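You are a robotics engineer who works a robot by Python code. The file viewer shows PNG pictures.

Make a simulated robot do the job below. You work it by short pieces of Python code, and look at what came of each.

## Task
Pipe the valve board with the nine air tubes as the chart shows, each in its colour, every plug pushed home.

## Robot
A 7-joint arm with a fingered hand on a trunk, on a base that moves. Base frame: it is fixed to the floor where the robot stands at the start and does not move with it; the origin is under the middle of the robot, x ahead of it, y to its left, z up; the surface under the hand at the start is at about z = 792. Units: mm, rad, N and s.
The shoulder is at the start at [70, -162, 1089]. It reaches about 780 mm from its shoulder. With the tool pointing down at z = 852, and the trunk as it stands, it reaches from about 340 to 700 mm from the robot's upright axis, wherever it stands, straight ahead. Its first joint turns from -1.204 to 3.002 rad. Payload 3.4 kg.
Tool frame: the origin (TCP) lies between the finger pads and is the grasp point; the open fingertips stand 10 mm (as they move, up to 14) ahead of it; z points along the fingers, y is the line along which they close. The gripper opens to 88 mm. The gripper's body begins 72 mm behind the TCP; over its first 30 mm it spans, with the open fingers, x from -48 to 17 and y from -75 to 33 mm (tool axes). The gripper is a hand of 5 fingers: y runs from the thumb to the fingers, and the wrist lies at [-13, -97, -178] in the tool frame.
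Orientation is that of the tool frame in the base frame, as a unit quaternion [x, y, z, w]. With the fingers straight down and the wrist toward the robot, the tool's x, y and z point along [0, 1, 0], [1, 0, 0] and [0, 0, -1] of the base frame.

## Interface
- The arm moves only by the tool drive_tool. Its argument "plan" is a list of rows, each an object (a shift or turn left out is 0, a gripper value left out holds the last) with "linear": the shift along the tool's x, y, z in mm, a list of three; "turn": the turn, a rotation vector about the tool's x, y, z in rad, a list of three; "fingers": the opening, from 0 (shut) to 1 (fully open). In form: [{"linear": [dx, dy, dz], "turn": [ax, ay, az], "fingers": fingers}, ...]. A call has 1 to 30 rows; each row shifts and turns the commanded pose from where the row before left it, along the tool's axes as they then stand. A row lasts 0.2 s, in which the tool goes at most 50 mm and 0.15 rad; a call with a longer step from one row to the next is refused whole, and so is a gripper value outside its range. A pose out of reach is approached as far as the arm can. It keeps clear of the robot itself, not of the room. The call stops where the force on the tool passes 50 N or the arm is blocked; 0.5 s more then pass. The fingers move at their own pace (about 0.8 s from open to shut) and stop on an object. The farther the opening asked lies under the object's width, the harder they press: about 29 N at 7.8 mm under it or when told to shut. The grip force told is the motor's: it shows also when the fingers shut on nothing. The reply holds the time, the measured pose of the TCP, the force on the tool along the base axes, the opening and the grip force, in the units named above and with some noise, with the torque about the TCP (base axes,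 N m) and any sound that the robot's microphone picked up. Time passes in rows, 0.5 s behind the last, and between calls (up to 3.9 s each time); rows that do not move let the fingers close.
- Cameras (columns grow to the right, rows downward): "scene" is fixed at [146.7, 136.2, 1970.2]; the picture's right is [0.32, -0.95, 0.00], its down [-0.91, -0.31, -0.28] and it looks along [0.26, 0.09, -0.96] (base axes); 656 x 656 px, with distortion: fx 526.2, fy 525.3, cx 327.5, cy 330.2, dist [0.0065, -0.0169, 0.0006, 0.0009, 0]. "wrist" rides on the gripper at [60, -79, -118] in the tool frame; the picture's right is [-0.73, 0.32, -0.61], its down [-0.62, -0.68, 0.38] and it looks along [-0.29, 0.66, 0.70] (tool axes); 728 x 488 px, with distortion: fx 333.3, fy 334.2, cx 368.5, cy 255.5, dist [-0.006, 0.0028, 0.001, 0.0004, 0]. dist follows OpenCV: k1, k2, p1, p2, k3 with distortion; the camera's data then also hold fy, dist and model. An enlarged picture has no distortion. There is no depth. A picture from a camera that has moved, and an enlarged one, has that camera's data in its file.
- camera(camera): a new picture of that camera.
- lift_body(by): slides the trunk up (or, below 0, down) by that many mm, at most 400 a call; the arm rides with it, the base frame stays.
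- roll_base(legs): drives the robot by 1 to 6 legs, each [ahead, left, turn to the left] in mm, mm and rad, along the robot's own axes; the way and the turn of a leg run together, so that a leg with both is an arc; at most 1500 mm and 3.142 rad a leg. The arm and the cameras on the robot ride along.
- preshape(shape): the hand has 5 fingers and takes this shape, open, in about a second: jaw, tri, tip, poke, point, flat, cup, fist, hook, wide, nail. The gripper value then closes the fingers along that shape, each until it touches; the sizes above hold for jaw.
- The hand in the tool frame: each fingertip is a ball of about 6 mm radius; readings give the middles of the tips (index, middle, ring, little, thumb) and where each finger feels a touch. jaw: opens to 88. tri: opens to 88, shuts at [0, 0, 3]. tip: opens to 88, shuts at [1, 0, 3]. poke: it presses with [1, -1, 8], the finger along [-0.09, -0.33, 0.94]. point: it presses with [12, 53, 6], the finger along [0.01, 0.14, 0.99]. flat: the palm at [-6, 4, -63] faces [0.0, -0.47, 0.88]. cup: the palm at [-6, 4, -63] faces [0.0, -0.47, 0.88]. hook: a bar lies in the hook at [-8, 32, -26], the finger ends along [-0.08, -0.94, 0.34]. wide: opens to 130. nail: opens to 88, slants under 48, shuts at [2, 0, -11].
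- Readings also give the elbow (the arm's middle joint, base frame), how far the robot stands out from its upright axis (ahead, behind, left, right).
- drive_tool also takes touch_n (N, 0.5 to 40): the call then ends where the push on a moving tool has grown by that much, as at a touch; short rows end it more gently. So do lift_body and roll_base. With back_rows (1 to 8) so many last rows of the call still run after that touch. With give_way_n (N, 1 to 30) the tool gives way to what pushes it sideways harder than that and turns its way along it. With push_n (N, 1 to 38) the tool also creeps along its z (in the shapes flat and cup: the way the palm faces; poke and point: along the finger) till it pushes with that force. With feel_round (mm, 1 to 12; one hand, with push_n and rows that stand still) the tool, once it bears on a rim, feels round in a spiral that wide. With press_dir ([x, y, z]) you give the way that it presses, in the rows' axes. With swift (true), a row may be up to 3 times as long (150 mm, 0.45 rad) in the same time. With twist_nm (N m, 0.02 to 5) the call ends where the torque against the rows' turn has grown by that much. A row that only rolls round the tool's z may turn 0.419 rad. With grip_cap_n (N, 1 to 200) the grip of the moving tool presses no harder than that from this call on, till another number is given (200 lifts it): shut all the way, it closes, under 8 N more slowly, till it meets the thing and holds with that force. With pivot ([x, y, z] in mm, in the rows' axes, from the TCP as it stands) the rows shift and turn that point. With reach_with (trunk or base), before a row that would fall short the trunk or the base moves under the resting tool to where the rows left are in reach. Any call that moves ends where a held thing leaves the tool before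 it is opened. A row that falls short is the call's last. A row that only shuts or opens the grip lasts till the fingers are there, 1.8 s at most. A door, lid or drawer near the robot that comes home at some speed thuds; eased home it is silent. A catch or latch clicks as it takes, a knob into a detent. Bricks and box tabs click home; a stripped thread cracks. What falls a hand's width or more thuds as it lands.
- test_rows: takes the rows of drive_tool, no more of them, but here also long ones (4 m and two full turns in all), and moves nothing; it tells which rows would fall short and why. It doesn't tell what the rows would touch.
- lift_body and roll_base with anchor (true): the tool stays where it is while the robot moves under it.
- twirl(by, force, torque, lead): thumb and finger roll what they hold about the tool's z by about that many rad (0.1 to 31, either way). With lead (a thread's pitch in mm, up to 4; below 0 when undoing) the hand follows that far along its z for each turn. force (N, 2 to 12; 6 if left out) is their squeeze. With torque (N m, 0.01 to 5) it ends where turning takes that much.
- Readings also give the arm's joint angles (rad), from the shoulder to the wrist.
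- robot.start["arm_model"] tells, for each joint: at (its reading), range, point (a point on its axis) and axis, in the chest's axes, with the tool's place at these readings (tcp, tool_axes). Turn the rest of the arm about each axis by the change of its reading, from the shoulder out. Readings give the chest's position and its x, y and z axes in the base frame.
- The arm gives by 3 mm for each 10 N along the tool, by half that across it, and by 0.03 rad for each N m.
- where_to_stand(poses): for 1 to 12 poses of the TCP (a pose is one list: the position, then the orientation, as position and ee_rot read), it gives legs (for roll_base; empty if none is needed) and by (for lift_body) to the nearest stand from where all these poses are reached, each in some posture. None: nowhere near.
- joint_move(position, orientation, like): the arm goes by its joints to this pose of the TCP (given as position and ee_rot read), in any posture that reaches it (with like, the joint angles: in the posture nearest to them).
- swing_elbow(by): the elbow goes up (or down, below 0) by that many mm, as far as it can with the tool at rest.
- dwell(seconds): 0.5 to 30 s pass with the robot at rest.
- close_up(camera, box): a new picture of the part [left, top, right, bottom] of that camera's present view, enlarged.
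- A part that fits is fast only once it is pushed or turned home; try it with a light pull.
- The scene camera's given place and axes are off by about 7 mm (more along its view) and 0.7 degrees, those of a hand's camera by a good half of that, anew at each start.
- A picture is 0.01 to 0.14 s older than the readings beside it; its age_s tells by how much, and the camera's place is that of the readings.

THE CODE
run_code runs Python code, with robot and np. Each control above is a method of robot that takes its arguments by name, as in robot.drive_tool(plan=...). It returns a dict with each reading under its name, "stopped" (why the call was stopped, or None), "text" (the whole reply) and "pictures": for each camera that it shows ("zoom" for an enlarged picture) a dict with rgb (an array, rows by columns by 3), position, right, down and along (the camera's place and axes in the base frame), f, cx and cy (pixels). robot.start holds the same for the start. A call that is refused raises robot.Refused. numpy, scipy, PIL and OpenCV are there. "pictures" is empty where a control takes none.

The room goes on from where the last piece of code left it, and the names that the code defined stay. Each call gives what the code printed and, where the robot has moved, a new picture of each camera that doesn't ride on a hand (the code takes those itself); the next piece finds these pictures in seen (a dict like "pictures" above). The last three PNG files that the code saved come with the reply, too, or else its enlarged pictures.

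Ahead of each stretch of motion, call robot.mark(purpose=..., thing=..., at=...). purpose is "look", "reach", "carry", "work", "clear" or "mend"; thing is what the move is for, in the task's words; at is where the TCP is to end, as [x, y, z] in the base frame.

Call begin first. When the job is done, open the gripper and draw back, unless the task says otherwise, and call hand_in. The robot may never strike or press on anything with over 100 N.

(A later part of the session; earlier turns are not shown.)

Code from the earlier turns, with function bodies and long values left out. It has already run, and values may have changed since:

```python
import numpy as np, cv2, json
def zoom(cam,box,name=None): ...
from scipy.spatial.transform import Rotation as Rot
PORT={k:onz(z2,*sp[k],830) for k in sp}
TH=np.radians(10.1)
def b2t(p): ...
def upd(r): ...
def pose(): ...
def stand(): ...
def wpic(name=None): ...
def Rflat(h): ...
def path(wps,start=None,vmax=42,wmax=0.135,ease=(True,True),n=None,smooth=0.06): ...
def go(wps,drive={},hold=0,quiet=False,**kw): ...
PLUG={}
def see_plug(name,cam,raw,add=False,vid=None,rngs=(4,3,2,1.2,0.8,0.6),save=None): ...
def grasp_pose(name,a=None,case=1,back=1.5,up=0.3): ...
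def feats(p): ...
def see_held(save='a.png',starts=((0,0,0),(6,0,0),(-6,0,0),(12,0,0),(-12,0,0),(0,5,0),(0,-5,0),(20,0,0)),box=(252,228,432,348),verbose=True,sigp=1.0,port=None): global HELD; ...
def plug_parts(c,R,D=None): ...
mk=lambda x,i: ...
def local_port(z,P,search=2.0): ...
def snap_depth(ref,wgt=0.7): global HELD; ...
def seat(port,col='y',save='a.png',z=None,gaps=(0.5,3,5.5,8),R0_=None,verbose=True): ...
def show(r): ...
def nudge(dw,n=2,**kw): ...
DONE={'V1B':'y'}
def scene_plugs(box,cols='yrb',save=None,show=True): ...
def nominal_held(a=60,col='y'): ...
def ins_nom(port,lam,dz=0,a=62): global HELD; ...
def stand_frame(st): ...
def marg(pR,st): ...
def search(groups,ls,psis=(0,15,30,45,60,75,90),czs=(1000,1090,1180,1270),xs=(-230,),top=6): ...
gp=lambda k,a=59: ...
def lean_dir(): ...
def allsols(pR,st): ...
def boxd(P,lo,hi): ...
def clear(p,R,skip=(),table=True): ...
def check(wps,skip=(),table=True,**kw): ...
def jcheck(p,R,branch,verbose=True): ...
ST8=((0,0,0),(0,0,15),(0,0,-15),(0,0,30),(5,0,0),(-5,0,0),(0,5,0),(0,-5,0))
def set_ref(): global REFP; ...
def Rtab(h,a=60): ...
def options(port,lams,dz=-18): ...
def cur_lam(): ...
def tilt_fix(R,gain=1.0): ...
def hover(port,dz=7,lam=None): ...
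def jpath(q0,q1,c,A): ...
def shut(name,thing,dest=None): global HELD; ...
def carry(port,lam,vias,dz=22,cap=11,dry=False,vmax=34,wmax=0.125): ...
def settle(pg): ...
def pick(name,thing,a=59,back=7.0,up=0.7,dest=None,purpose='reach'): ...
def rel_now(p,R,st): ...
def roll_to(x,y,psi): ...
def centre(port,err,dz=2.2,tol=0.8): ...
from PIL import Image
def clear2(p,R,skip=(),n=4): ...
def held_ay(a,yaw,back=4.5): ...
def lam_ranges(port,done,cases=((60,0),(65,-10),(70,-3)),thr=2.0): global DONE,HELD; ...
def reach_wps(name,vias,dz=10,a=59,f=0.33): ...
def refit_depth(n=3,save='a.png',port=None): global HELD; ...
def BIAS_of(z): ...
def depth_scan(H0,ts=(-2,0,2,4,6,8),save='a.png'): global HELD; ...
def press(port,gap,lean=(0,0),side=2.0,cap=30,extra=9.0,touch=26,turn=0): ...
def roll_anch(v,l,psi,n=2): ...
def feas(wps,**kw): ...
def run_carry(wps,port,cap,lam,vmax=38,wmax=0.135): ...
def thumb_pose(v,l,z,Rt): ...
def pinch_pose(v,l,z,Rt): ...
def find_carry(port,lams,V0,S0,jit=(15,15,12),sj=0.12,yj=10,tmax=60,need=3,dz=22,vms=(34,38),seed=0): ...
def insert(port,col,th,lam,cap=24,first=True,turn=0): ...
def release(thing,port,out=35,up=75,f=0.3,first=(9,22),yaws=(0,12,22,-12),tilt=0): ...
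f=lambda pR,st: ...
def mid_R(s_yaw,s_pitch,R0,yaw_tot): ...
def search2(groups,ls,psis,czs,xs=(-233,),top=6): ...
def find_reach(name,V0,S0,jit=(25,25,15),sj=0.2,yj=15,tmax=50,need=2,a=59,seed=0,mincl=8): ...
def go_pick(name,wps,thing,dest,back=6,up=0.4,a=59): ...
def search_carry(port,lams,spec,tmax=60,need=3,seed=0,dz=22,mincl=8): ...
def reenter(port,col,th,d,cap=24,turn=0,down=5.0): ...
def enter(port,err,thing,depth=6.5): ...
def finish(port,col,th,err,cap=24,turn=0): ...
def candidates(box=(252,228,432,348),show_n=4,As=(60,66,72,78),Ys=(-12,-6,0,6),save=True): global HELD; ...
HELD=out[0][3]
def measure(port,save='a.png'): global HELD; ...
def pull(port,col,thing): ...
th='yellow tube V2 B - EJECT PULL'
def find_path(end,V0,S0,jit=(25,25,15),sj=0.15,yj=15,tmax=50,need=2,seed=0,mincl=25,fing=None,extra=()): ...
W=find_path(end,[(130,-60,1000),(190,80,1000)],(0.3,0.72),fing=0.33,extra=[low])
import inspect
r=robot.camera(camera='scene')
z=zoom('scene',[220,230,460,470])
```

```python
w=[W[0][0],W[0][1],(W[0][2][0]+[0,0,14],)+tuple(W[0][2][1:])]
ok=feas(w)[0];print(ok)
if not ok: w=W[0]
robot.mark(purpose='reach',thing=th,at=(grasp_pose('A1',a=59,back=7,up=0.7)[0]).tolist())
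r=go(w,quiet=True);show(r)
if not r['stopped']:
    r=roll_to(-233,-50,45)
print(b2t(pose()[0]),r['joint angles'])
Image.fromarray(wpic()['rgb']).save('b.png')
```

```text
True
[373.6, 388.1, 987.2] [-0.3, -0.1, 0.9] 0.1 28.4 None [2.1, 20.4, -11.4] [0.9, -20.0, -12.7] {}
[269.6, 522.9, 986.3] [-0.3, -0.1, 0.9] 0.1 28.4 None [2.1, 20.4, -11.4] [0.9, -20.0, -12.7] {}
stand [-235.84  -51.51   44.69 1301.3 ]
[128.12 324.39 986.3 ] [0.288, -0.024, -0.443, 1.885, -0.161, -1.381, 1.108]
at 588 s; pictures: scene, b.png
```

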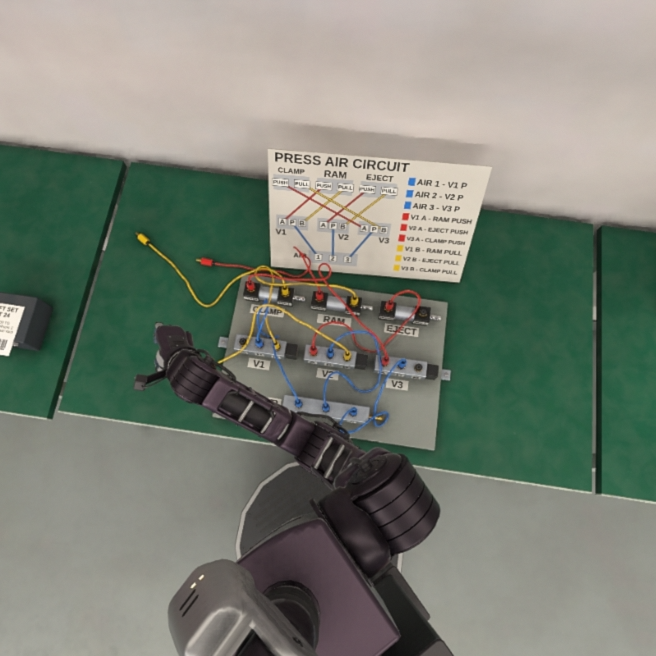

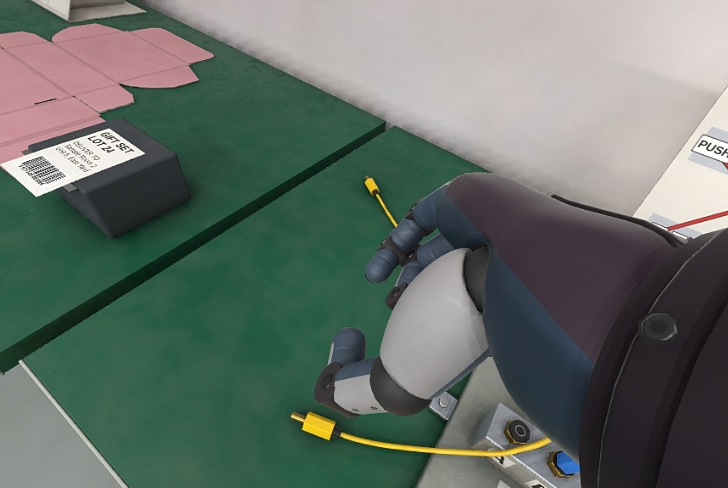

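```python
wps=reach_wps('A1',[])
pg,Rp=grasp_pose('A1',a=59,back=6,up=0.4)
print(feas(wps)[:2],feas(wps+[(pg,Rp)],vmax=36)[:2],min(clear(q,Rq) for q,Rq,_ in path(wps)[1]))
print(np.degrees(Rot.from_matrix(Rp@pose()[1].T).as_rotvec()), b2t(pg))
print(allsols((pg,Rp),stand()))
```

```text
(True, 7) (True, 9) (10.6, 'table', 'ttip')
[-0.01 -0.13  0.13] [124.84 330.95 776.89]
[('norm', 0.04, array([ 0.36,  0.11, -0.82,  1.11,  2.82,  0.68, -1.4 ]), array([  26.,  -37., 1019.])), ('flip-', 0.64, array([ 0.62,  0.24, -1.41,  1.11, -0.19, -0.77,  2.24]), array([  89.,  -21., 1055.])), ('flip+', 0.14, array([ 1.  ,  0.15, -2.18,  1.11,  0.02, -0.81,  2.86]), array([ 122.,   42., 1120.]))]
at 588 s; pictures: scene
```

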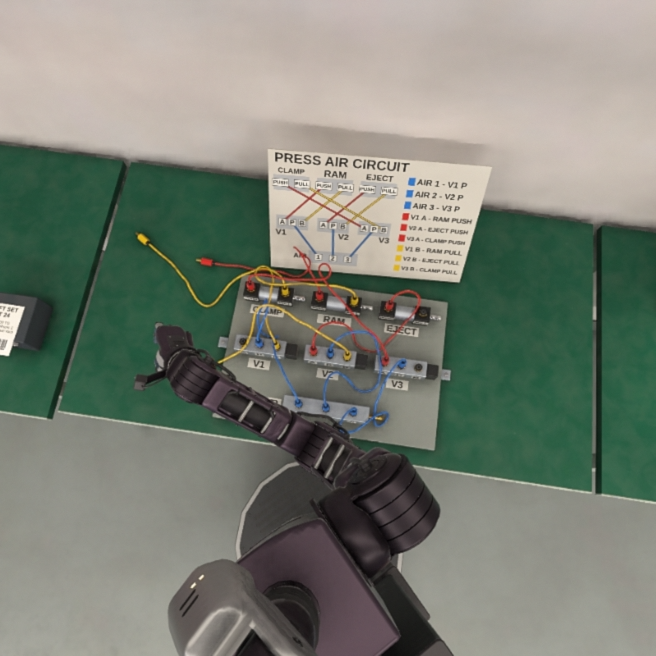

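```python
SKEW=[]
dest=PORT['EJECT_PULL']+[0,0,25]
ok=go_pick('A1',wps,th,dest);print(ok)
```

```text
[264.4, 528.3, 789.1] [0.0, -0.7, 0.2] 0.0 28.4 None [2.1, 20.4, -11.4] [0.9, -20.0, -12.7] {}
[0.283, 0.063, -0.667, 1.194, -0.319, -0.703, 1.559]
A1 wrist [265.09 530.02 787.  ] 118.7 d [ 0.84 -0.01] 1.5 (99, 0.05, 0.08)
[267.9, 529.3, 777.3] [-0.2, 0.8, 2.7] 0.1 28.4 stopped in row 6: the force on the tool changed by as much as was asked; the commanded pose now lies on the row's line, as far along as the tool got [2.4, 19.9, -10.2] [1.9, -21.6, -10.6] {'touch': [[-2.4, 17.1, -5.2], [-9.7, 0.4, -20.1], None, None, [-1.6, -23.0, -4.5]], 'stopped in row 6': "the force on the tool changed by as much as was asked; the commanded pose now lies on the row's line, as far along as the tool got"}
off [1.8  0.5  0.41]
[268.1, 529.5, 777.0] [-1.1, 0.8, 1.0] 3.8 12.0 None [3.8, 10.4, -10.3] [2.2, -15.7, -11.0] {'mean force': [-0.02, -0.13, 1.95], 'touch': [[2.5, 6.2, -10.9], [-8.7, 0.5, -21.2], None, None, [1.4, -9.9, -10.5]]}
[268.5, 530.9, 790.7] [-0.1, -1.4, -0.3] 3.9 9.6 None [3.0, 8.5, -9.8] [2.1, -14.0, -11.2] {'touch': [[4.6, 6.1, -11.0], None, None, None, [1.8, -10.3, -11.0]]}
held c [  8.83  -7.16 -11.63] a 67.6 yaw -3.4 hexx [-0.04 -1.   -0.07] tip [33.75 -8.77 -1.36] +- [0.32 0.49 0.71] (22, 0.01, 0.01) [22, 22, 22, 20, 20] | world axis [-0.53  0.84  0.15]
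pinch on axis [  3.22  -6.8  -13.94] behind centre 6.1
deeper than the tips by 2.5
True
at 595 s; pictures: scene, b.png, a.png
```

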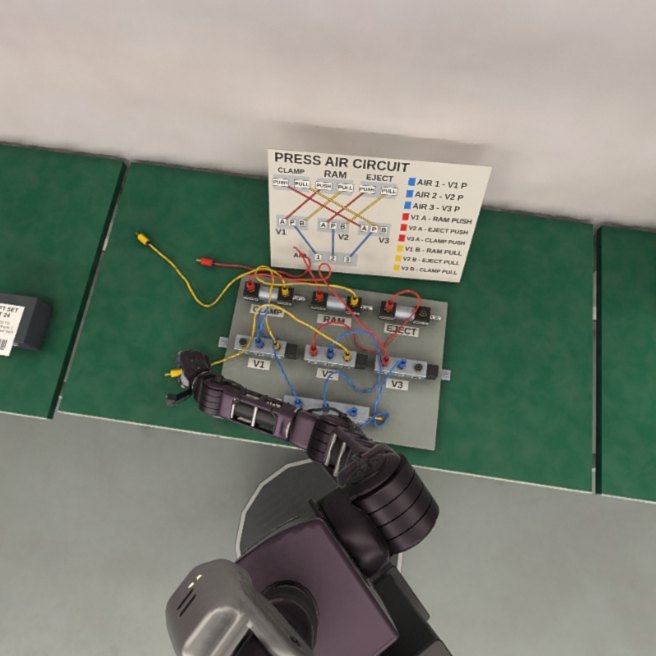

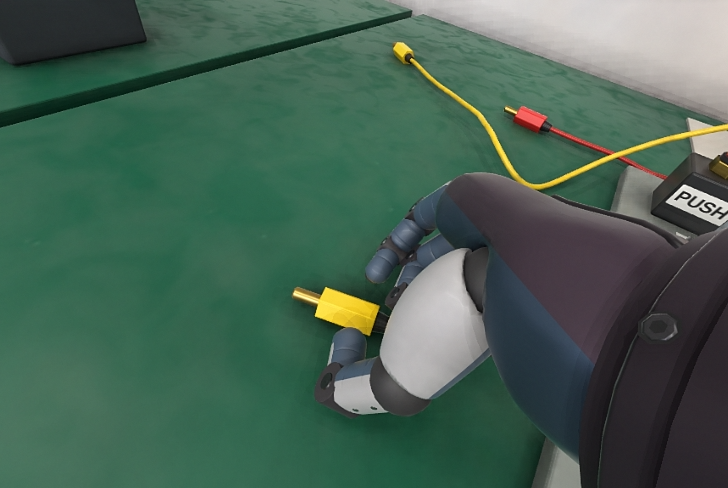

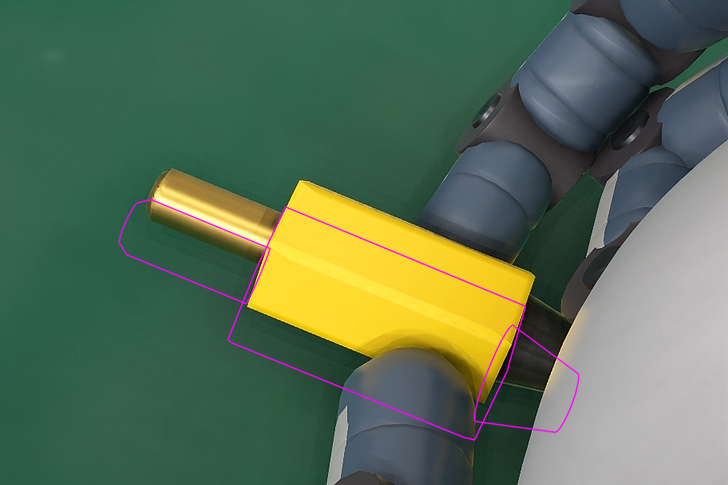

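```python
c,h,col=PLUG['A1'];Rh=HELD[1]
pg,Rp=grasp_pose('A1',a=59,back=6,up=0.4)
HELD=(np.array([8.0,-2.8,-8.5]),Rp.T@Rflat(h),col)
z=see_held('a.png',starts=ST8,sigp=2.5);set_ref()
```

```text
held c [  8.69  -2.34 -11.48] a 63.5 yaw -1.0 hexx [-0.07 -0.99  0.1 ] tip [32.86 -2.8   0.55] +- [0.03 0.03 0.06] (86, 0.02, -0.0) [79, 79, 79, 79, 79] | world axis [-0.49  0.87  0.08]
pinch on axis [  3.72  -2.24 -13.95] behind centre 5.5
at 595 s; pictures: a.png
```

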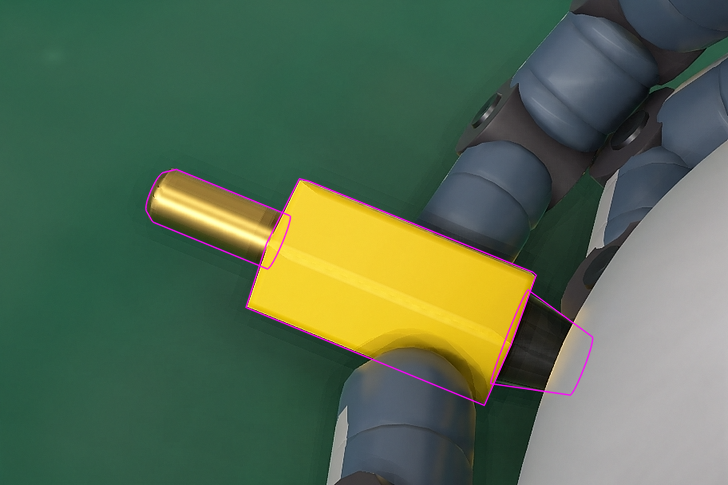

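```python
options('EJECT_PULL',(186,195,205,215,225))
C=find_carry('EJECT_PULL',[200,195,205,210,190],[(140,310,900),(215,190,1005),(290,0,1010),(325,-160,960)],[0.03,0.3,0.7,0.97],need=3,tmax=80)
```

```text
186 cam [ 234. -288.  848.] (18.6, 'cyl', 'ttip') [('norm', 0.7), ('flip-', 0.65), ('flip+', 0.08)]
195 cam [ 249. -304.  848.] (18.6, 'cyl', 'ttip') [('norm', 0.62), ('flip-', 0.52), ('flip+', 0.08)]
205 cam [ 269. -319.  848.] (18.6, 'cyl', 'ttip') [('norm', 0.42), ('flip-', 0.35), ('flip+', 0.1)]
215 cam [ 291. -330.  848.] (18.6, 'cyl', 'ttip') [('norm', 0.11), ('flip-', 0.11), ('flip+', 0.11)]
225 cam [ 314. -338.  848.] (18.6, 'cyl', 'ttip') []
200 [[140.0, 310.0, 900.0], [215.0, 190.0, 1005.0], [290.0, 0.0, 1010.0], [325.0, -160.0, 960.0]] [0.03 0.3  0.7  0.97] [ 0.  0. -0. -0.] 24
{}
at 595 s; pictures: scene
```

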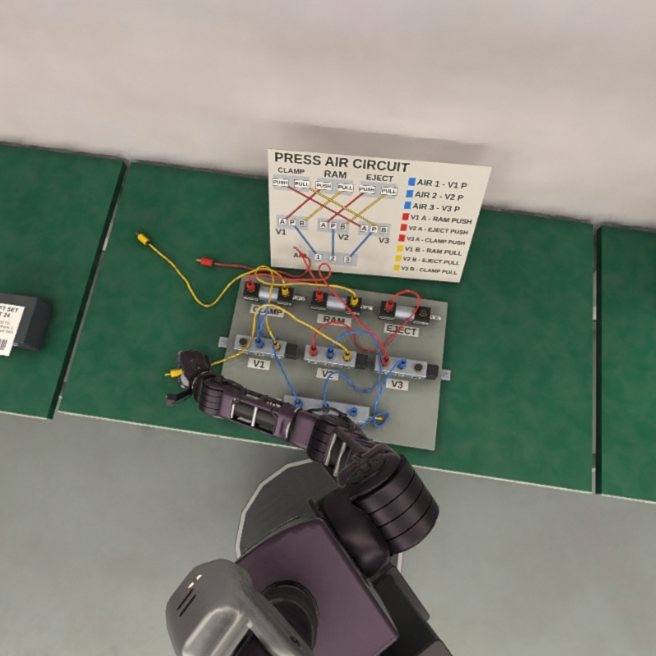

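```python
lam,wps=C[0]
robot.mark(purpose='carry',thing=th,at=wps[-1][0].tolist())
ok=run_carry(wps,'EJECT_PULL',20,lam);print(ok)
```

```text
(38.6, 'board', 'lPIP') True 23
[581.3, 54.2, 891.8] [0.1, -0.1, 0.1] 9.2 7.5 None [2.7, 8.6, -10.5] [3.4, -13.3, -12.0] {'touch': [[2.4, 4.7, -11.5], None, None, None, [1.5, -9.6, -11.1]]}
[-0.335, 1.388, -0.881, 1.244, -2.131, -0.97, 2.185] elbow [ 132.21 -332.92 1222.5 ]
held c [  8.28  -1.94 -10.91] a 73.3 yaw -3.9 hexx [-0.15 -0.95  0.28] tip [34.08 -3.77 -3.17] +- [0.13 0.29 0.42] (99, 0.02, -0.14) [84, 84, 84, 83, 83] | world axis [-0.12 -0.13 -0.98] tip-port [-5.23 -4.92 24.11]
pinch on axis [  2.87  -1.56 -12.53] behind centre 5.7
192 cam [ 243. -296.  824.] (18.0, 'cyl', 'tIP') [('norm', 0.54), ('flip-', 0.44), ('flip+', 0.21)]
200 cam [ 258. -310.  824.] (18.0, 'cyl', 'tIP') [('norm', 0.36), ('flip-', 0.3), ('flip+', 0.2)]
208 cam [ 274. -321.  824.] (18.0, 'cyl', 'tIP') [('norm', 0.1), ('flip-', 0.1), ('flip+', 0.1)]
True
at 602 s; pictures: scene, a.png, b.png
```

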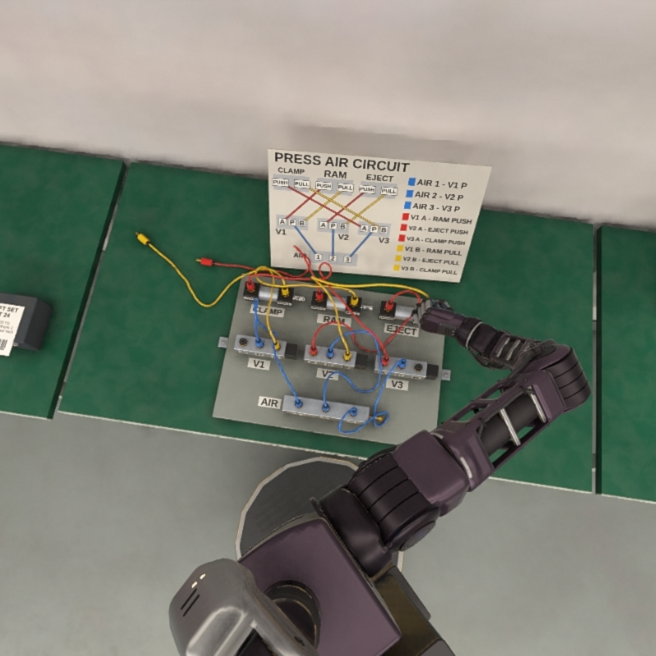

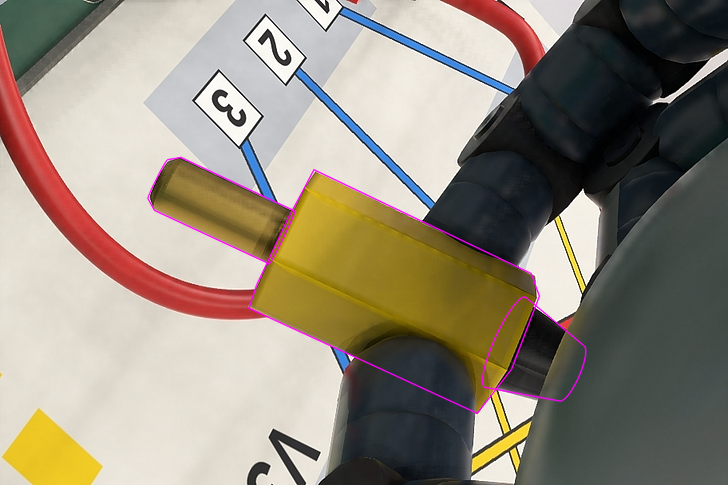

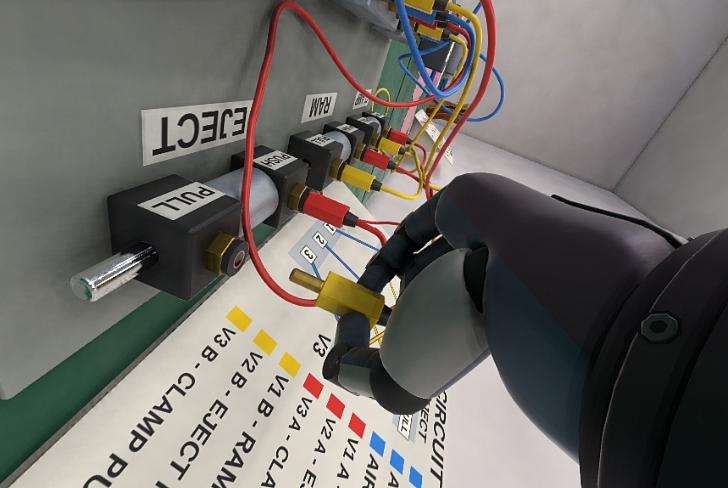

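```python
SKEW=[]
o=candidates(save=False)
err=hover('EJECT_PULL',8,192)
Image.fromarray(wpic()['rgb']).save('b.png')
```

```text
finger skew 1.8 mid [  3.05  -2.35 -11.25]
0 82 a 70.6 yaw -4.5 (98, 0.02, -0.11) c [  7.97  -2.35 -11.22] tip [33.35 -4.49 -2.27]
1 74 a 68.8 yaw -2.6 (96, 0.05, -0.14) c [  8.28  -3.51 -12.58] tip [33.42 -4.75 -2.82]
a 69.8 yaw -4.7 (fingers -1.1) 80 (98, 0.04, -0.11) spread 0.2 axis [ 0.06  0.01 -1.  ] ring [0. 0. 0.] 3.5 tip error [ 2.97 -1.38  8.1 ]
at 606 s; pictures: scene, a.png, b.png
```

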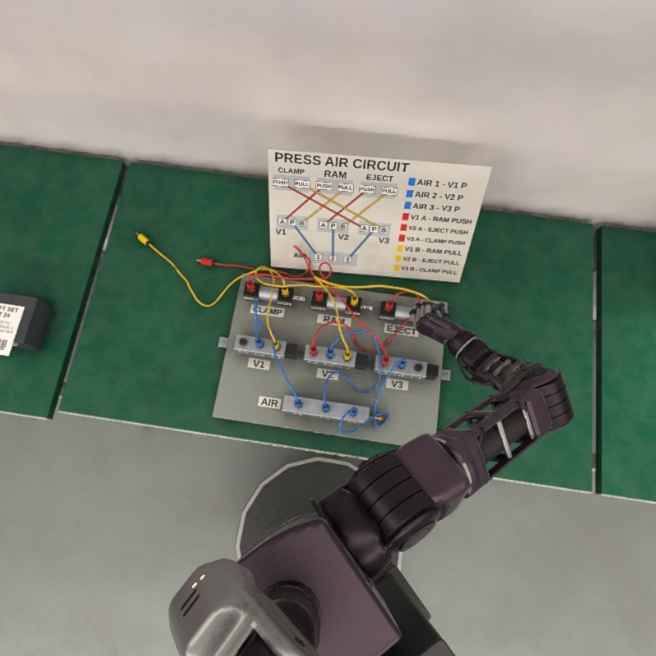

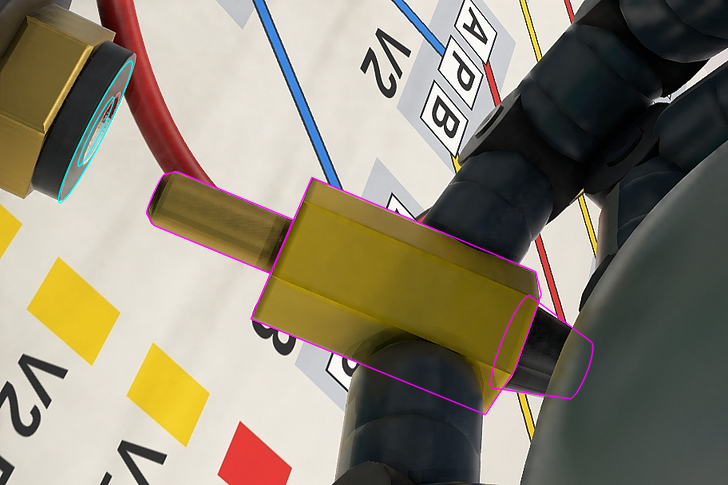

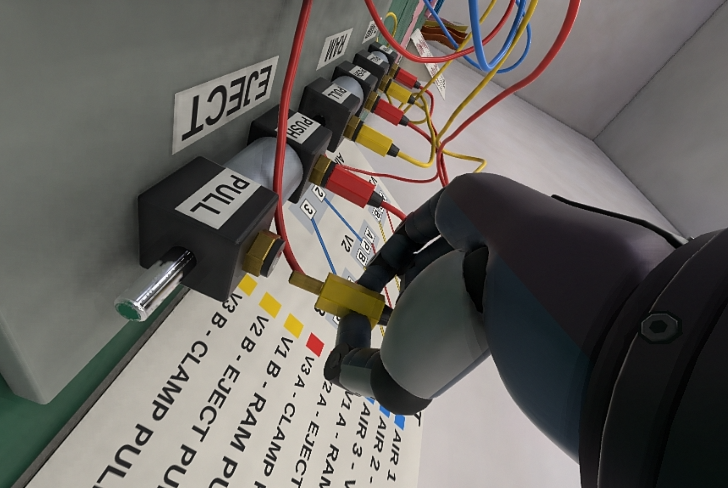

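```python
err=centre('EJECT_PULL',err)
if np.linalg.norm(err[:2])<=1.3:
    ok=finish('EJECT_PULL','y',th,err);print(ok)
else: print('NOT CENTRED')
```

```text
a 70.0 yaw -4.7 (fingers -1.1) 78 (101, 0.04, -0.07) spread 0.2 axis [ 0.03  0.01 -1.  ] ring [0. 0. 0.] 3.2 tip error [2.07 0.06 0.96]
a 69.8 yaw -4.7 (fingers -1.1) 78 (100, 0.04, -0.11) spread 0.2 axis [ 0.04  0.01 -1.  ] ring [0. 0. 0.] 3.4 tip error [2.19 0.1  2.9 ]
a 70.0 yaw -4.4 (fingers -1.1) 72 (101, 0.06, -0.05) spread 0.4 axis [ 0.03  0.01 -1.  ] ring [0. 0. 0.] 3.5 tip error [-0.21  0.52  2.07]
[583.6, 53.5, 865.2] [-0.5, 1.2, 2.3] 19.4 8.0 None [5.0, 7.3, -9.8] [0.6, -13.2, -11.9] {'touch': [[5.2, 5.5, -9.2], None, None, None, [2.1, -8.8, -10.9]]}
depth about 4.9 drift [-0.4  0. ]
gap 9.4 lean of top (deg) [-2.94  0.08] shift [ 0.51 -0.11] (79, 0.04, -0.07) [(63, 9.4), (63, 9.4), (63, 9.4), (63, 9.4)]
[587.1, 52.2, 851.1] [-0.8, 0.1, 20.1] 24.0 7.8 None [2.9, 7.4, -10.8] [-1.3, -10.8, -12.9] {'touch': [[3.0, 6.3, -10.9], None, None, None, [-0.8, -7.7, -11.4]], 'heard': 'snap'}
[585.4, 51.6, 854.1] [-0.5, 3.1, -1.1] 24.3 6.9 None [2.9, 7.4, -10.8] [1.3, -12.1, -12.4] {'touch': [[3.2, 5.8, -10.2], None, None, None, [1.9, -8.1, -11.9]]}
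[586.0, 52.4, 855.0] [-1.8, 0.1, -7.2] 23.3 6.8 None [2.9, 7.4, -10.8] [2.2, -11.5, -12.0] {'touch': [[2.9, 4.5, -10.8], None, None, None, [2.1, -8.3, -11.9]]}
gap -1.4 lean of top (deg) [-0.6  -1.43] shift [ 0.47 -0.09] (54, 0.04, -0.1) [(45, -1.4), (39, -1.4), (36, -1.5), (33, 0.3)]
HOLDS
True
at 613 s; pictures: scene, b.png, a.png
```

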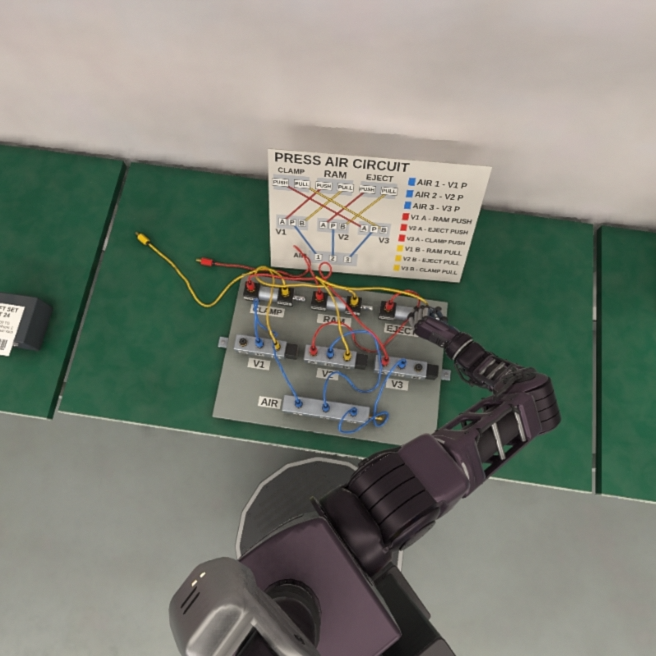

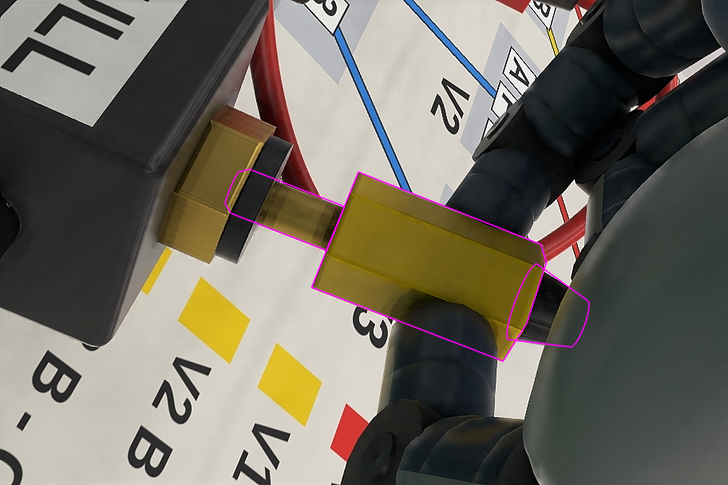

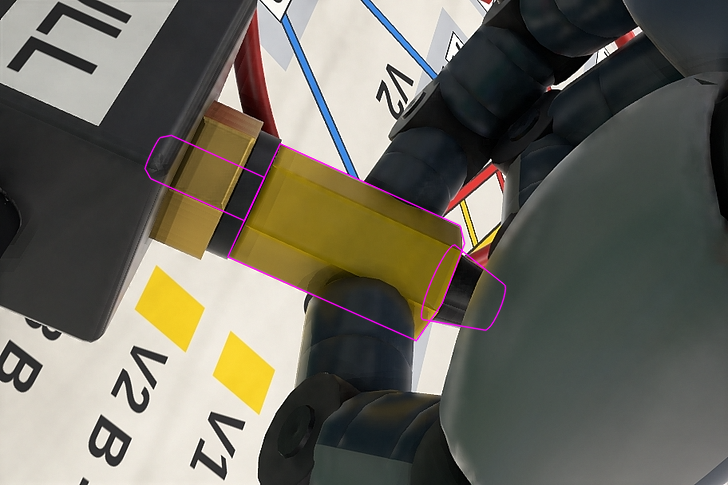

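```python
r=release(th,'EJECT_PULL',first=(14,18),out=50,up=75,yaws=(0,-8,8,-15))
Image.fromarray(wpic()['rgb']).save('b.png')
z=zoom('scene',[220,230,460,470]);Image.fromarray(z['rgb']).resize((1200,1200),Image.LANCZOS).save('a.png')
print(b2t(pose()[0]))
```

```text
yaw 0 clear (23.0, 'V3', 'cam') every row is in reach

time: 616.2 | position: [539.9, 31.2, 933.5] | force: [-0.7, -0.3, 0.4] | torque: [-0.03, -0.04, 0.0] | opening: 27.0 | grip_force: 0.0 | joint angles: [-0.649, 1.496, -0.826, 1.569, -1.696, -1.265, 1.778] | stopped: None
    joints allow a turn about the tool's z of : [4.887, -2.094]
[ 308.  -207.1  933.5]
at 616 s; pictures: scene, b.png, a.png
```

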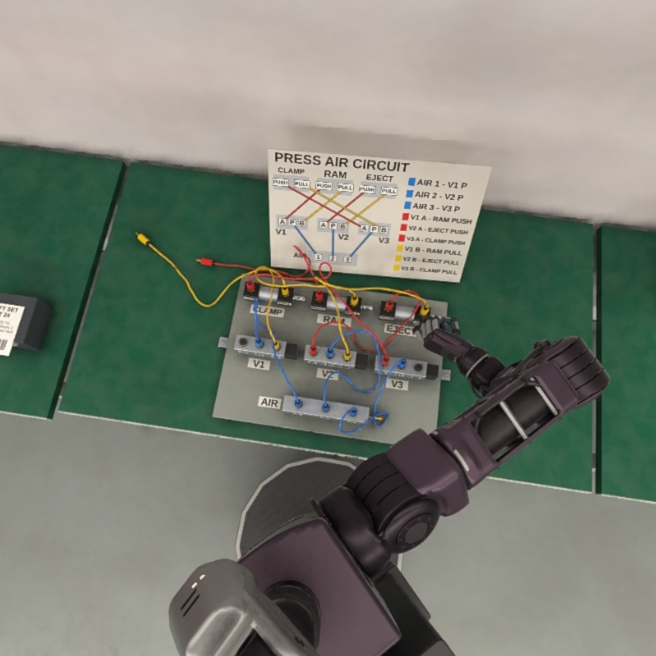

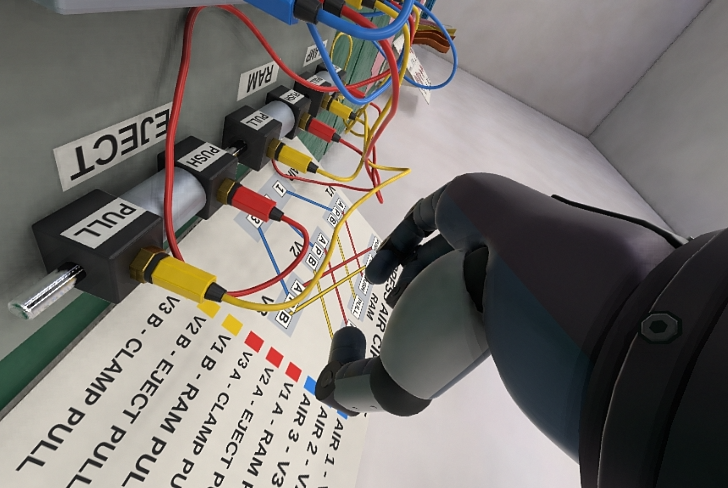

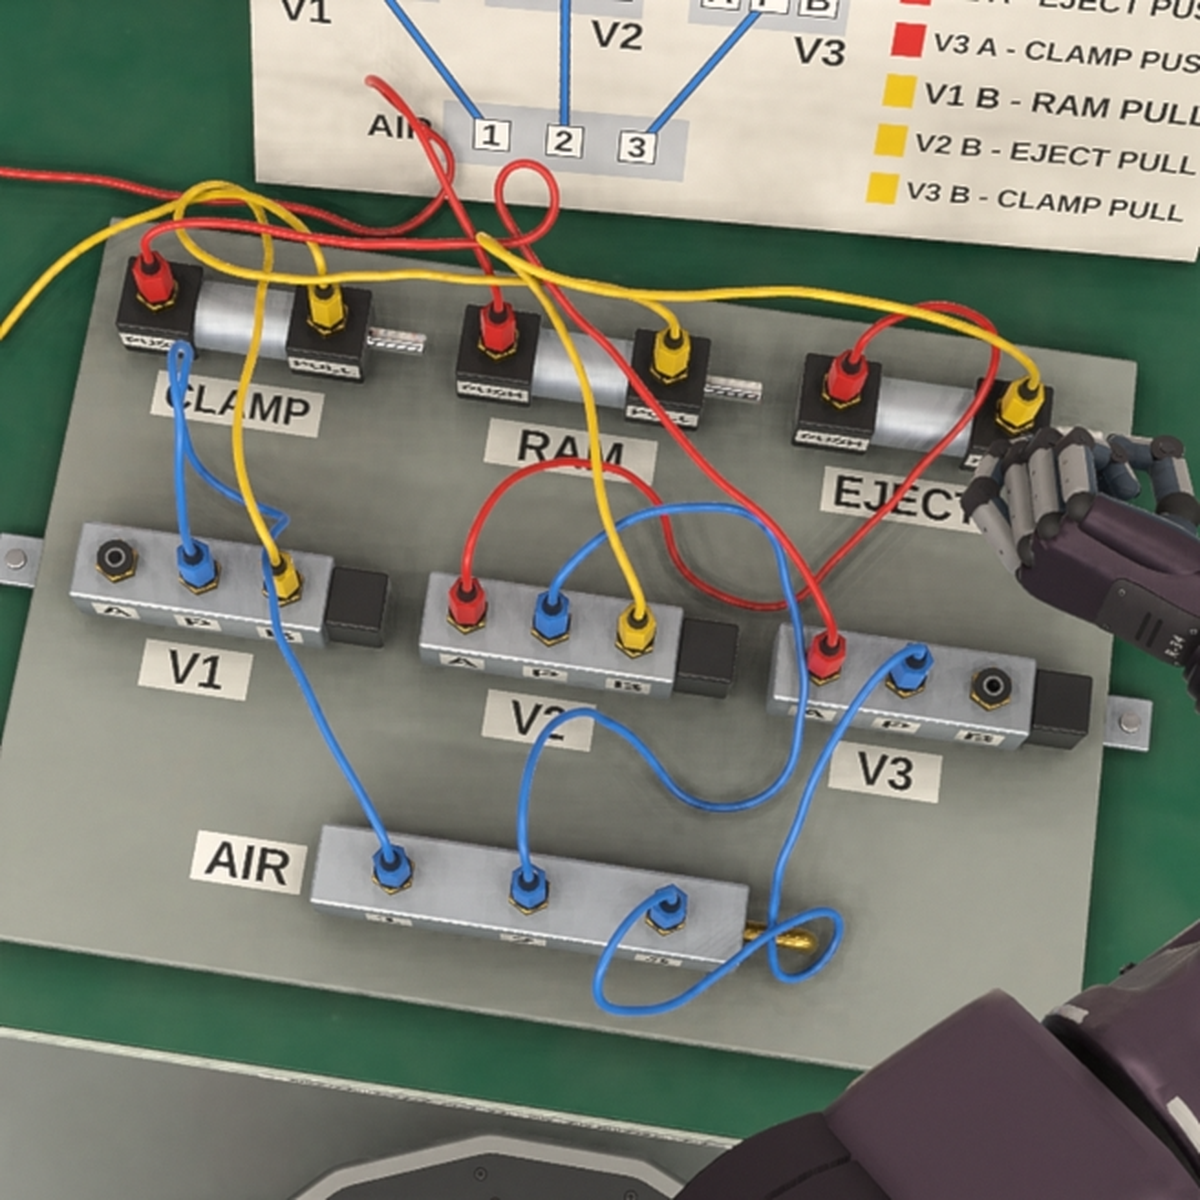

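```python
z=zoom('scene',[225,235,335,345]);Image.fromarray(z['rgb']).resize((1200,1200),Image.LANCZOS).save('a.png')
z=zoom('wrist',[280,30,460,210]);Image.fromarray(z['rgb']).resize((1000,1000),Image.LANCZOS).save('b.png')
```

```text
at 616 s; pictures: a.png, b.png
```

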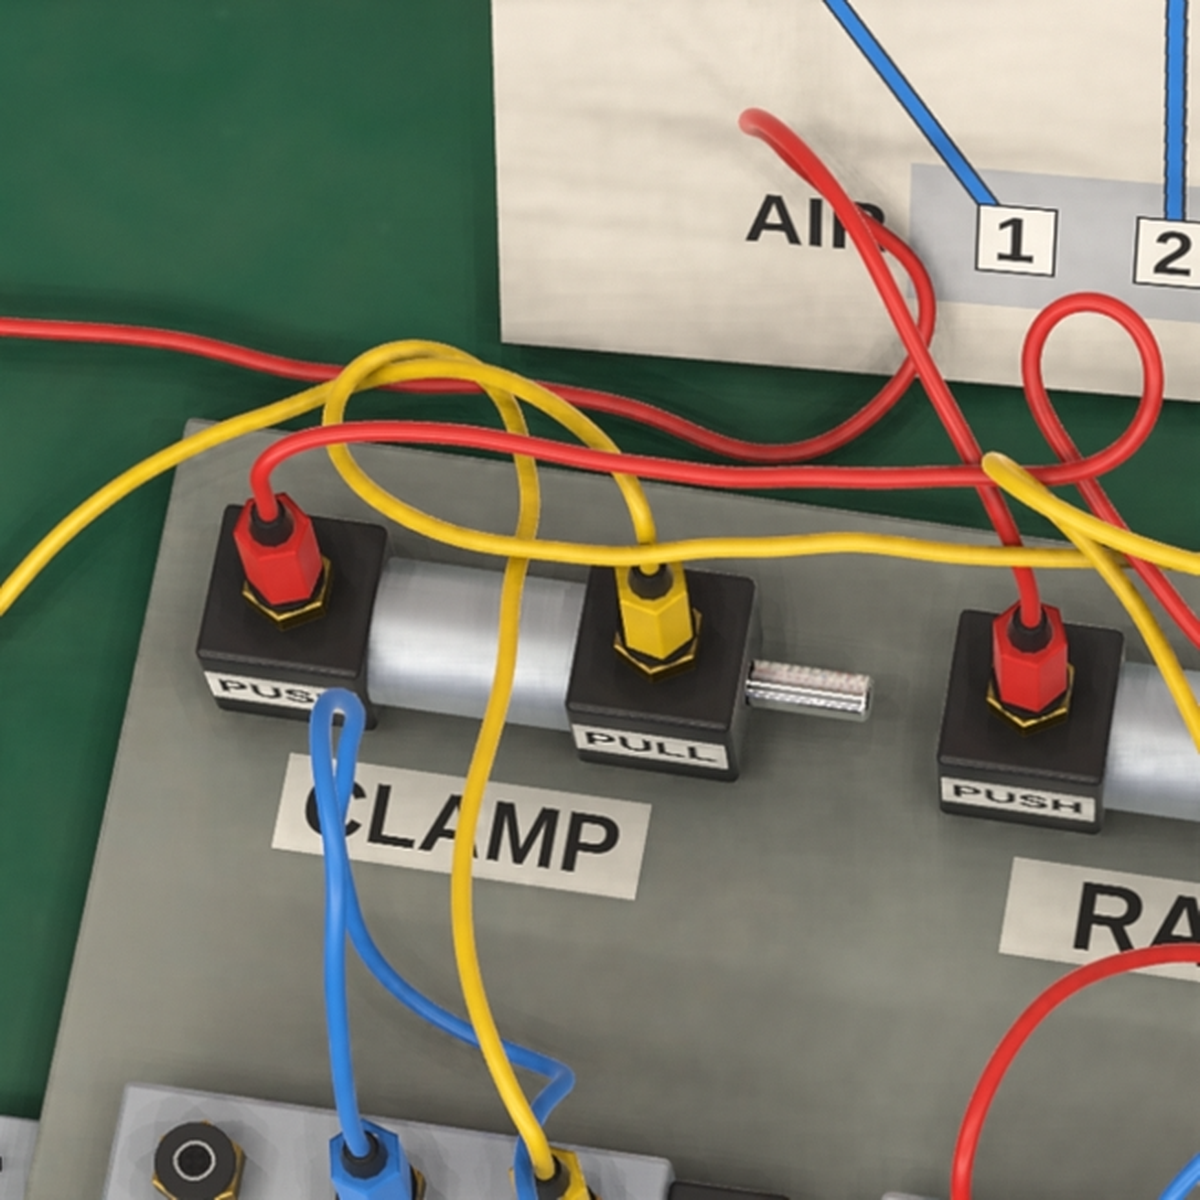

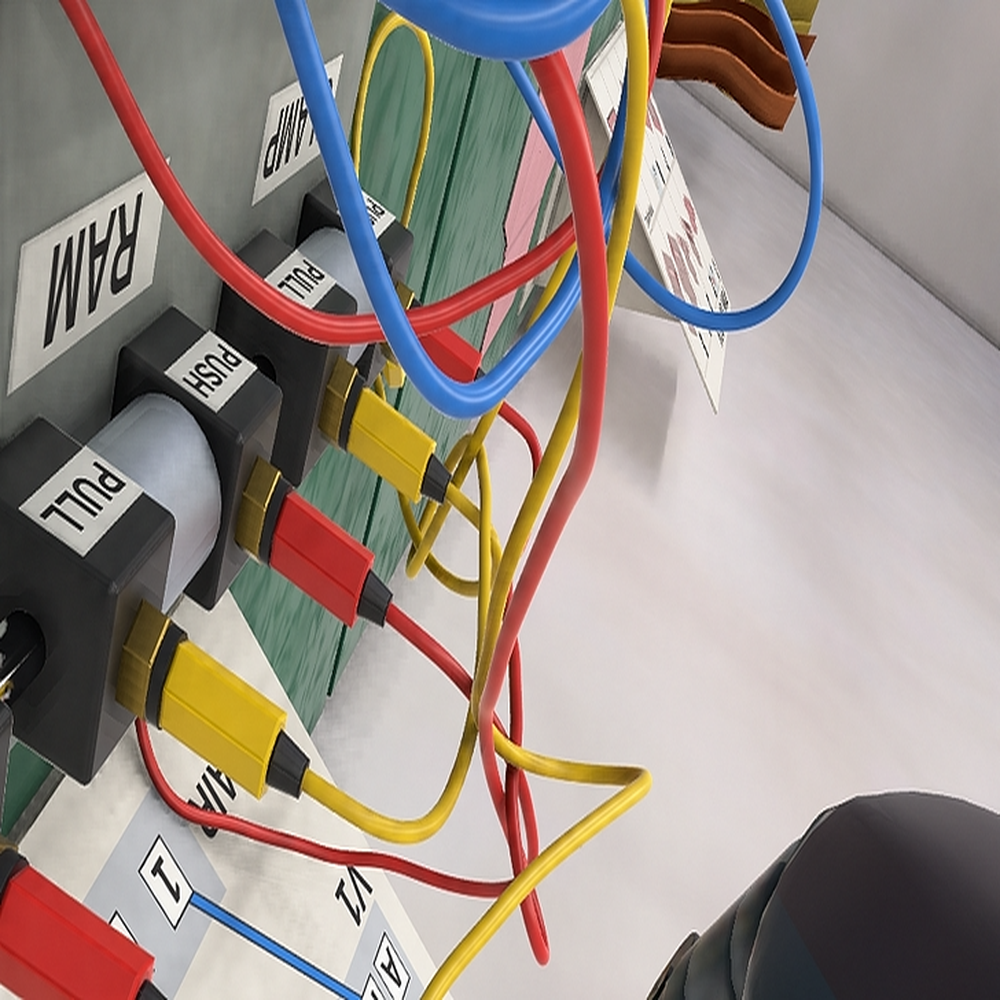

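```python
print(lam_ranges('V3B',list(DONE)))
g=gp('B1')
print('pick')
for psi in (0,15,30,45,60):
    for cz in (1150,1220,1300):
        print(psi,cz,[ (l,)+max([(s[1],s[0]) for s in allsols(g,(-240,l,psi,cz))]+[(-1,'')]) for l in (250,350,450,550,620)])
print('insert')
for lam in (215,230):
  g2=ins_nom('V3B',lam,-16,a=68)
  for psi in (0,15,30,45):
    for cz in (1220,1300):
        print(lam,psi,cz,[ (l,)+tuple((s[0],s[1]) for s in allsols(g2,(-233,l,psi,cz)) if s[1]>0.25) for l in (-150,-50,50,150)])
```

```text
[[[207, 300]], [[213, 300]], [[207, 300]]]
pick
0 1150 [(250, -1, ''), (350, -1, ''), (450, 0.26, 'norm'), (550, 0.52, 'flip+'), (620, 0.57, 'flip+')]
0 1220 [(250, -1, ''), (350, -1, ''), (450, -1, ''), (550, 0.09, 'norm'), (620, 0.18, 'norm')]
0 1300 [(250, -1, ''), (350, -1, ''), (450, -1, ''), (550, -1, ''), (620, -1, '')]
15 1150 [(250, -1, ''), (350, 0.29, 'norm'), (450, 0.57, 'flip+'), (550, 0.65, 'flip+'), (620, 0.75, 'flip+')]
15 1220 [(250, -1, ''), (350, -1, ''), (450, 0.34, 'flip-'), (550, 0.54, 'flip-'), (620, 0.56, 'flip+')]
15 1300 [(250, -1, ''), (350, -1, ''), (450, -1, ''), (550, -1, ''), (620, -1, '')]
30 1150 [(250, 0.13, 'norm'), (350, 0.46, 'flip+'), (450, 0.48, 'flip+'), (550, 0.61, 'flip+'), (620, 0.74, 'flip+')]
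30 1220 [(250, -1, ''), (350, 0.35, 'norm'), (450, 0.59, 'flip-'), (550, 0.72, 'flip+'), (620, 0.75, 'flip+')]
30 1300 [(250, -1, ''), (350, -1, ''), (450, 0.08, 'norm'), (550, 0.29, 'flip-'), (620, 0.26, 'flip-')]
45 1150 [(250, 0.43, 'norm'), (350, 0.37, 'flip+'), (450, 0.46, 'flip+'), (550, 0.61, 'flip+'), (620, 0.7, 'flip+')]
45 1220 [(250, 0.2, 'norm'), (350, 0.56, 'flip-'), (450, 0.58, 'flip-'), (550, 0.72, 'flip+'), (620, 0.83, 'flip+')]
45 1300 [(250, -1, ''), (350, 0.07, 'norm'), (450, 0.41, 'flip-'), (550, 0.47, 'flip-'), (620, 0.39, 'flip-')]
60 1150 [(250, 0.35, 'norm'), (350, 0.37, 'flip+'), (450, 0.48, 'flip+'), (550, 0.55, 'flip+'), (620, 0.59, 'flip-')]
60 1220 [(250, 0.53, 'flip-'), (350, 0.57, 'flip-'), (450, 0.59, 'flip+'), (550, 0.73, 'flip+'), (620, 0.71, 'flip+')]
60 1300 [(250, -1, ''), (350, 0.37, 'flip-'), (450, 0.54, 'flip-'), (550, 0.51, 'flip-'), (620, 0.38, 'flip-')]
insert
215 0 1220 [(-150, ('norm', 0.86), ('flip-', 0.44), ('flip+', 0.36)), (-50, ('norm', 0.74)), (50, ('norm', 0.4)), (150,)]
215 0 1300 [(-150, ('norm', 0.86), ('flip-', 0.45)), (-50, ('norm', 0.58), ('flip-', 0.33)), (50,), (150,)]
215 15 1220 [(-150, ('norm', 0.73), ('flip-', 0.5), ('flip+', 0.34)), (-50, ('norm', 0.72), ('flip-', 0.34)), (50, ('norm', 0.37)), (150,)]
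215 15 1300 [(-150, ('norm', 0.88), ('flip-', 0.51)), (-50, ('norm', 0.58), ('flip-', 0.41)), (50,), (150,)]
215 30 1220 [(-150, ('norm', 0.67), ('flip-', 0.65), ('flip+', 0.28)), (-50, ('norm', 0.52), ('flip-', 0.47)), (50,), (150,)]
215 30 1300 [(-150, ('norm', 0.83), ('flip-', 0.61)), (-50, ('norm', 0.52), ('flip-', 0.38)), (50,), (150,)]
215 45 1220 [(-150, ('norm', 0.42), ('flip-', 0.28)), (-50, ('norm', 0.26)), (50,), (150,)]
215 45 1300 [(-150, ('norm', 0.59), ('flip-', 0.54)), (-50, ('norm', 0.34), ('flip-', 0.3)), (50,), (150,)]
230 0 1220 [(-150, ('norm', 0.7)), (-50, ('norm', 0.42)), (50,), (150,)]
230 0 1300 [(-150, ('norm', 0.54)), (-50,), (50,), (150,)]
230 15 1220 [(-150, ('norm', 0.74)), (-50, ('norm', 0.43)), (50,), (150,)]
230 15 1300 [(-150, ('norm', 0.59), ('flip-', 0.29)), (-50, ('norm', 0.29)), (50,), (150,)]
230 30 1220 [(-150, ('norm', 0.71), ('flip-', 0.27)), (-50, ('norm', 0.38)), (50,), (150,)]
230 30 1300 [(-150, ('norm', 0.57), ('flip-', 0.43)), (-50,), (50,), (150,)]
230 45 1220 [(-150, ('norm', 0.44), ('flip-', 0.44)), (-50,), (50,), (150,)]
230 45 1300 [(-150, ('norm', 0.5), ('flip-', 0.37)), (-50,), (50,), (150,)]
at 616 s; pictures: none, as the robot has not moved
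```

```python
for st in [(-233,420,30,1200),(-233,440,30,1220),(-233,440,30,1200),(-233,420,35,1210),(-233,440,35,1220),(-233,400,40,1220)]:
    print(st,f(gp('B1'),st))
ST_P=(-233,440,35,1215)
pg,Rp=grasp_pose('B1',a=59,back=6,up=0.4)
pe,Re=rel_now(pg+[0,0,250],Rp,ST_P);print(b2t(pe),f((pe,Re),stand()))
print(np.degrees(Rot.from_matrix(Re@pose()[1].T).as_rotvec()))
W=find_path((pe,Re),[(310,-170,1020),(345,0,1050)],[0.15,0.6],fing=0.33,extra=[(pe-[0,0,160],Re)],need=2,tmax=60)
```

```text
(-233, 420, 30, 1200) [('norm', 0.2, [0.6, -0.2, 0.7, 1.2, 2.6, 0.7, -2.3]), ('flip-', 0.52, [0.4, 0.1, 0.0, 1.2, -0.3, -0.9, 1.3]), ('flip+', 0.51, [1.0, 0.7, -1.6, 1.2, 0.3, -0.9, 2.5])]
(-233, 440, 30, 1220) [('norm', 0.18, [0.6, -0.2, 0.8, 1.1, 2.7, 0.6, -2.5]), ('flip-', 0.58, [0.4, 0.2, 0.0, 1.1, -0.3, -0.8, 1.4]), ('flip+', 0.56, [0.9, 0.7, -1.4, 1.1, 0.2, -0.9, 2.4])]
(-233, 440, 30, 1200) [('norm', 0.17, [0.6, -0.2, 0.8, 1.2, 2.7, 0.7, -2.5]), ('flip-', 0.52, [0.4, 0.2, 0.1, 1.2, -0.3, -0.9, 1.3]), ('flip+', 0.52, [1.0, 0.7, -1.6, 1.2, 0.3, -0.9, 2.5])]
(-233, 420, 35, 1210) [('norm', 0.17, [0.5, -0.2, 0.7, 1.2, 2.7, 0.7, -2.4]), ('flip-', 0.53, [0.4, 0.2, 0.1, 1.2, -0.3, -0.9, 1.3]), ('flip+', 0.5, [0.9, 0.8, -1.4, 1.2, 0.2, -0.9, 2.5])]
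(-233, 440, 35, 1220) [('norm', 0.11, [0.5, -0.1, 0.8, 1.2, 2.7, 0.7, -2.4]), ('flip-', 0.57, [0.4, 0.2, 0.2, 1.2, -0.3, -0.8, 1.3]), ('flip+', 0.54, [0.8, 0.8, -1.4, 1.2, 0.2, -0.9, 2.4])]
(-233, 400, 40, 1220) [('norm', 0.18, [0.5, -0.1, 0.7, 1.2, 2.7, 0.7, -2.3]), ('flip-', 0.55, [0.4, 0.2, 0.2, 1.2, -0.3, -0.9, 1.4]), ('flip+', 0.5, [0.8, 0.8, -1.3, 1.2, 0.2, -0.9, 2.5])]
[ 421.46  118.79 1026.89] [('norm', 0.32, [1.6, 1.0, -2.1, 1.7, -2.5, 1.0, -0.6]), ('flip-', 0.17, [0.7, -0.2, 0.8, 1.7, -0.5, -1.2, 0.5]), ('flip+', 0.38, [1.6, 1.0, -2.1, 1.7, 0.6, -1.0, 2.6])]
[ 75.85  90.34 -81.28]
[[310.0, -170.0, 1020.0], [345.0, 0.0, 1050.0]] [0.15 0.6 ] [0. 0.] 21
{}
at 616 s; pictures: scene
```

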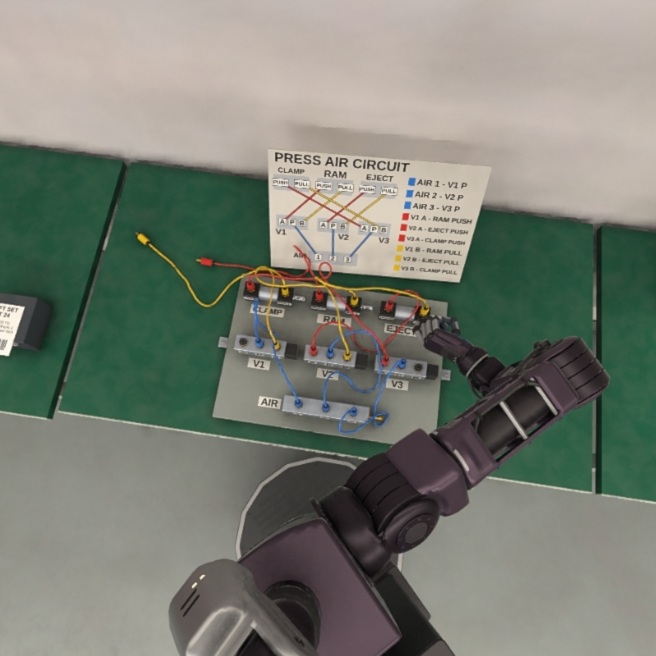

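```python
th='yellow tube V3 B - CLAMP PULL'
robot.mark(purpose='reach',thing=th,at=pg.tolist())
r=go(W[0],quiet=True);show(r);print(r['joint angles'])
if not r['stopped']:
    r=roll_to(-235,440,35)
if not r['stopped']:
    r=upd(robot.lift_body(by=float(1215-stand()[3])));show(r)
print(stand(),b2t(pose()[0]),r['joint angles'])
Image.fromarray(wpic()['rgb']).save('b.png')
wps=reach_wps('B1',[])
print(feas(wps)[:2],feas(wps+[(pg,Rp)],vmax=36)[:2],min(clear(q,Rq) for q,Rq,_ in path(wps)[1]))
```

```text
[593.7, 373.8, 1025.6] [-0.5, -1.0, -0.1] 0.0 29.2 None [0.7, 21.5, -11.2] [1.3, -20.9, -12.2] {}
[0.532, 0.752, -0.422, 1.676, 0.222, -1.384, 1.74]
[546.0, 748.7, 1027.2] [-0.3, 0.4, 0.3] 0.0 29.2 None [0.7, 21.5, -11.2] [1.3, -20.9, -12.2] {}
stand [-234.39  444.21   34.62 1303.7 ]
[545.3, 748.5, 938.2] [-0.1, 0.7, -0.4] 0.1 29.2 None [0.7, 21.5, -11.2] [1.3, -20.9, -12.2] {}
[-234.18  443.67   34.62 1214.  ] [439.11 498.14 938.2 ] [0.539, 0.756, -0.428, 1.676, 0.225, -1.388, 1.744]
(True, 6) (True, 7) (10.6, 'table', 'ttip')
at 627 s; pictures: scene, b.png
```

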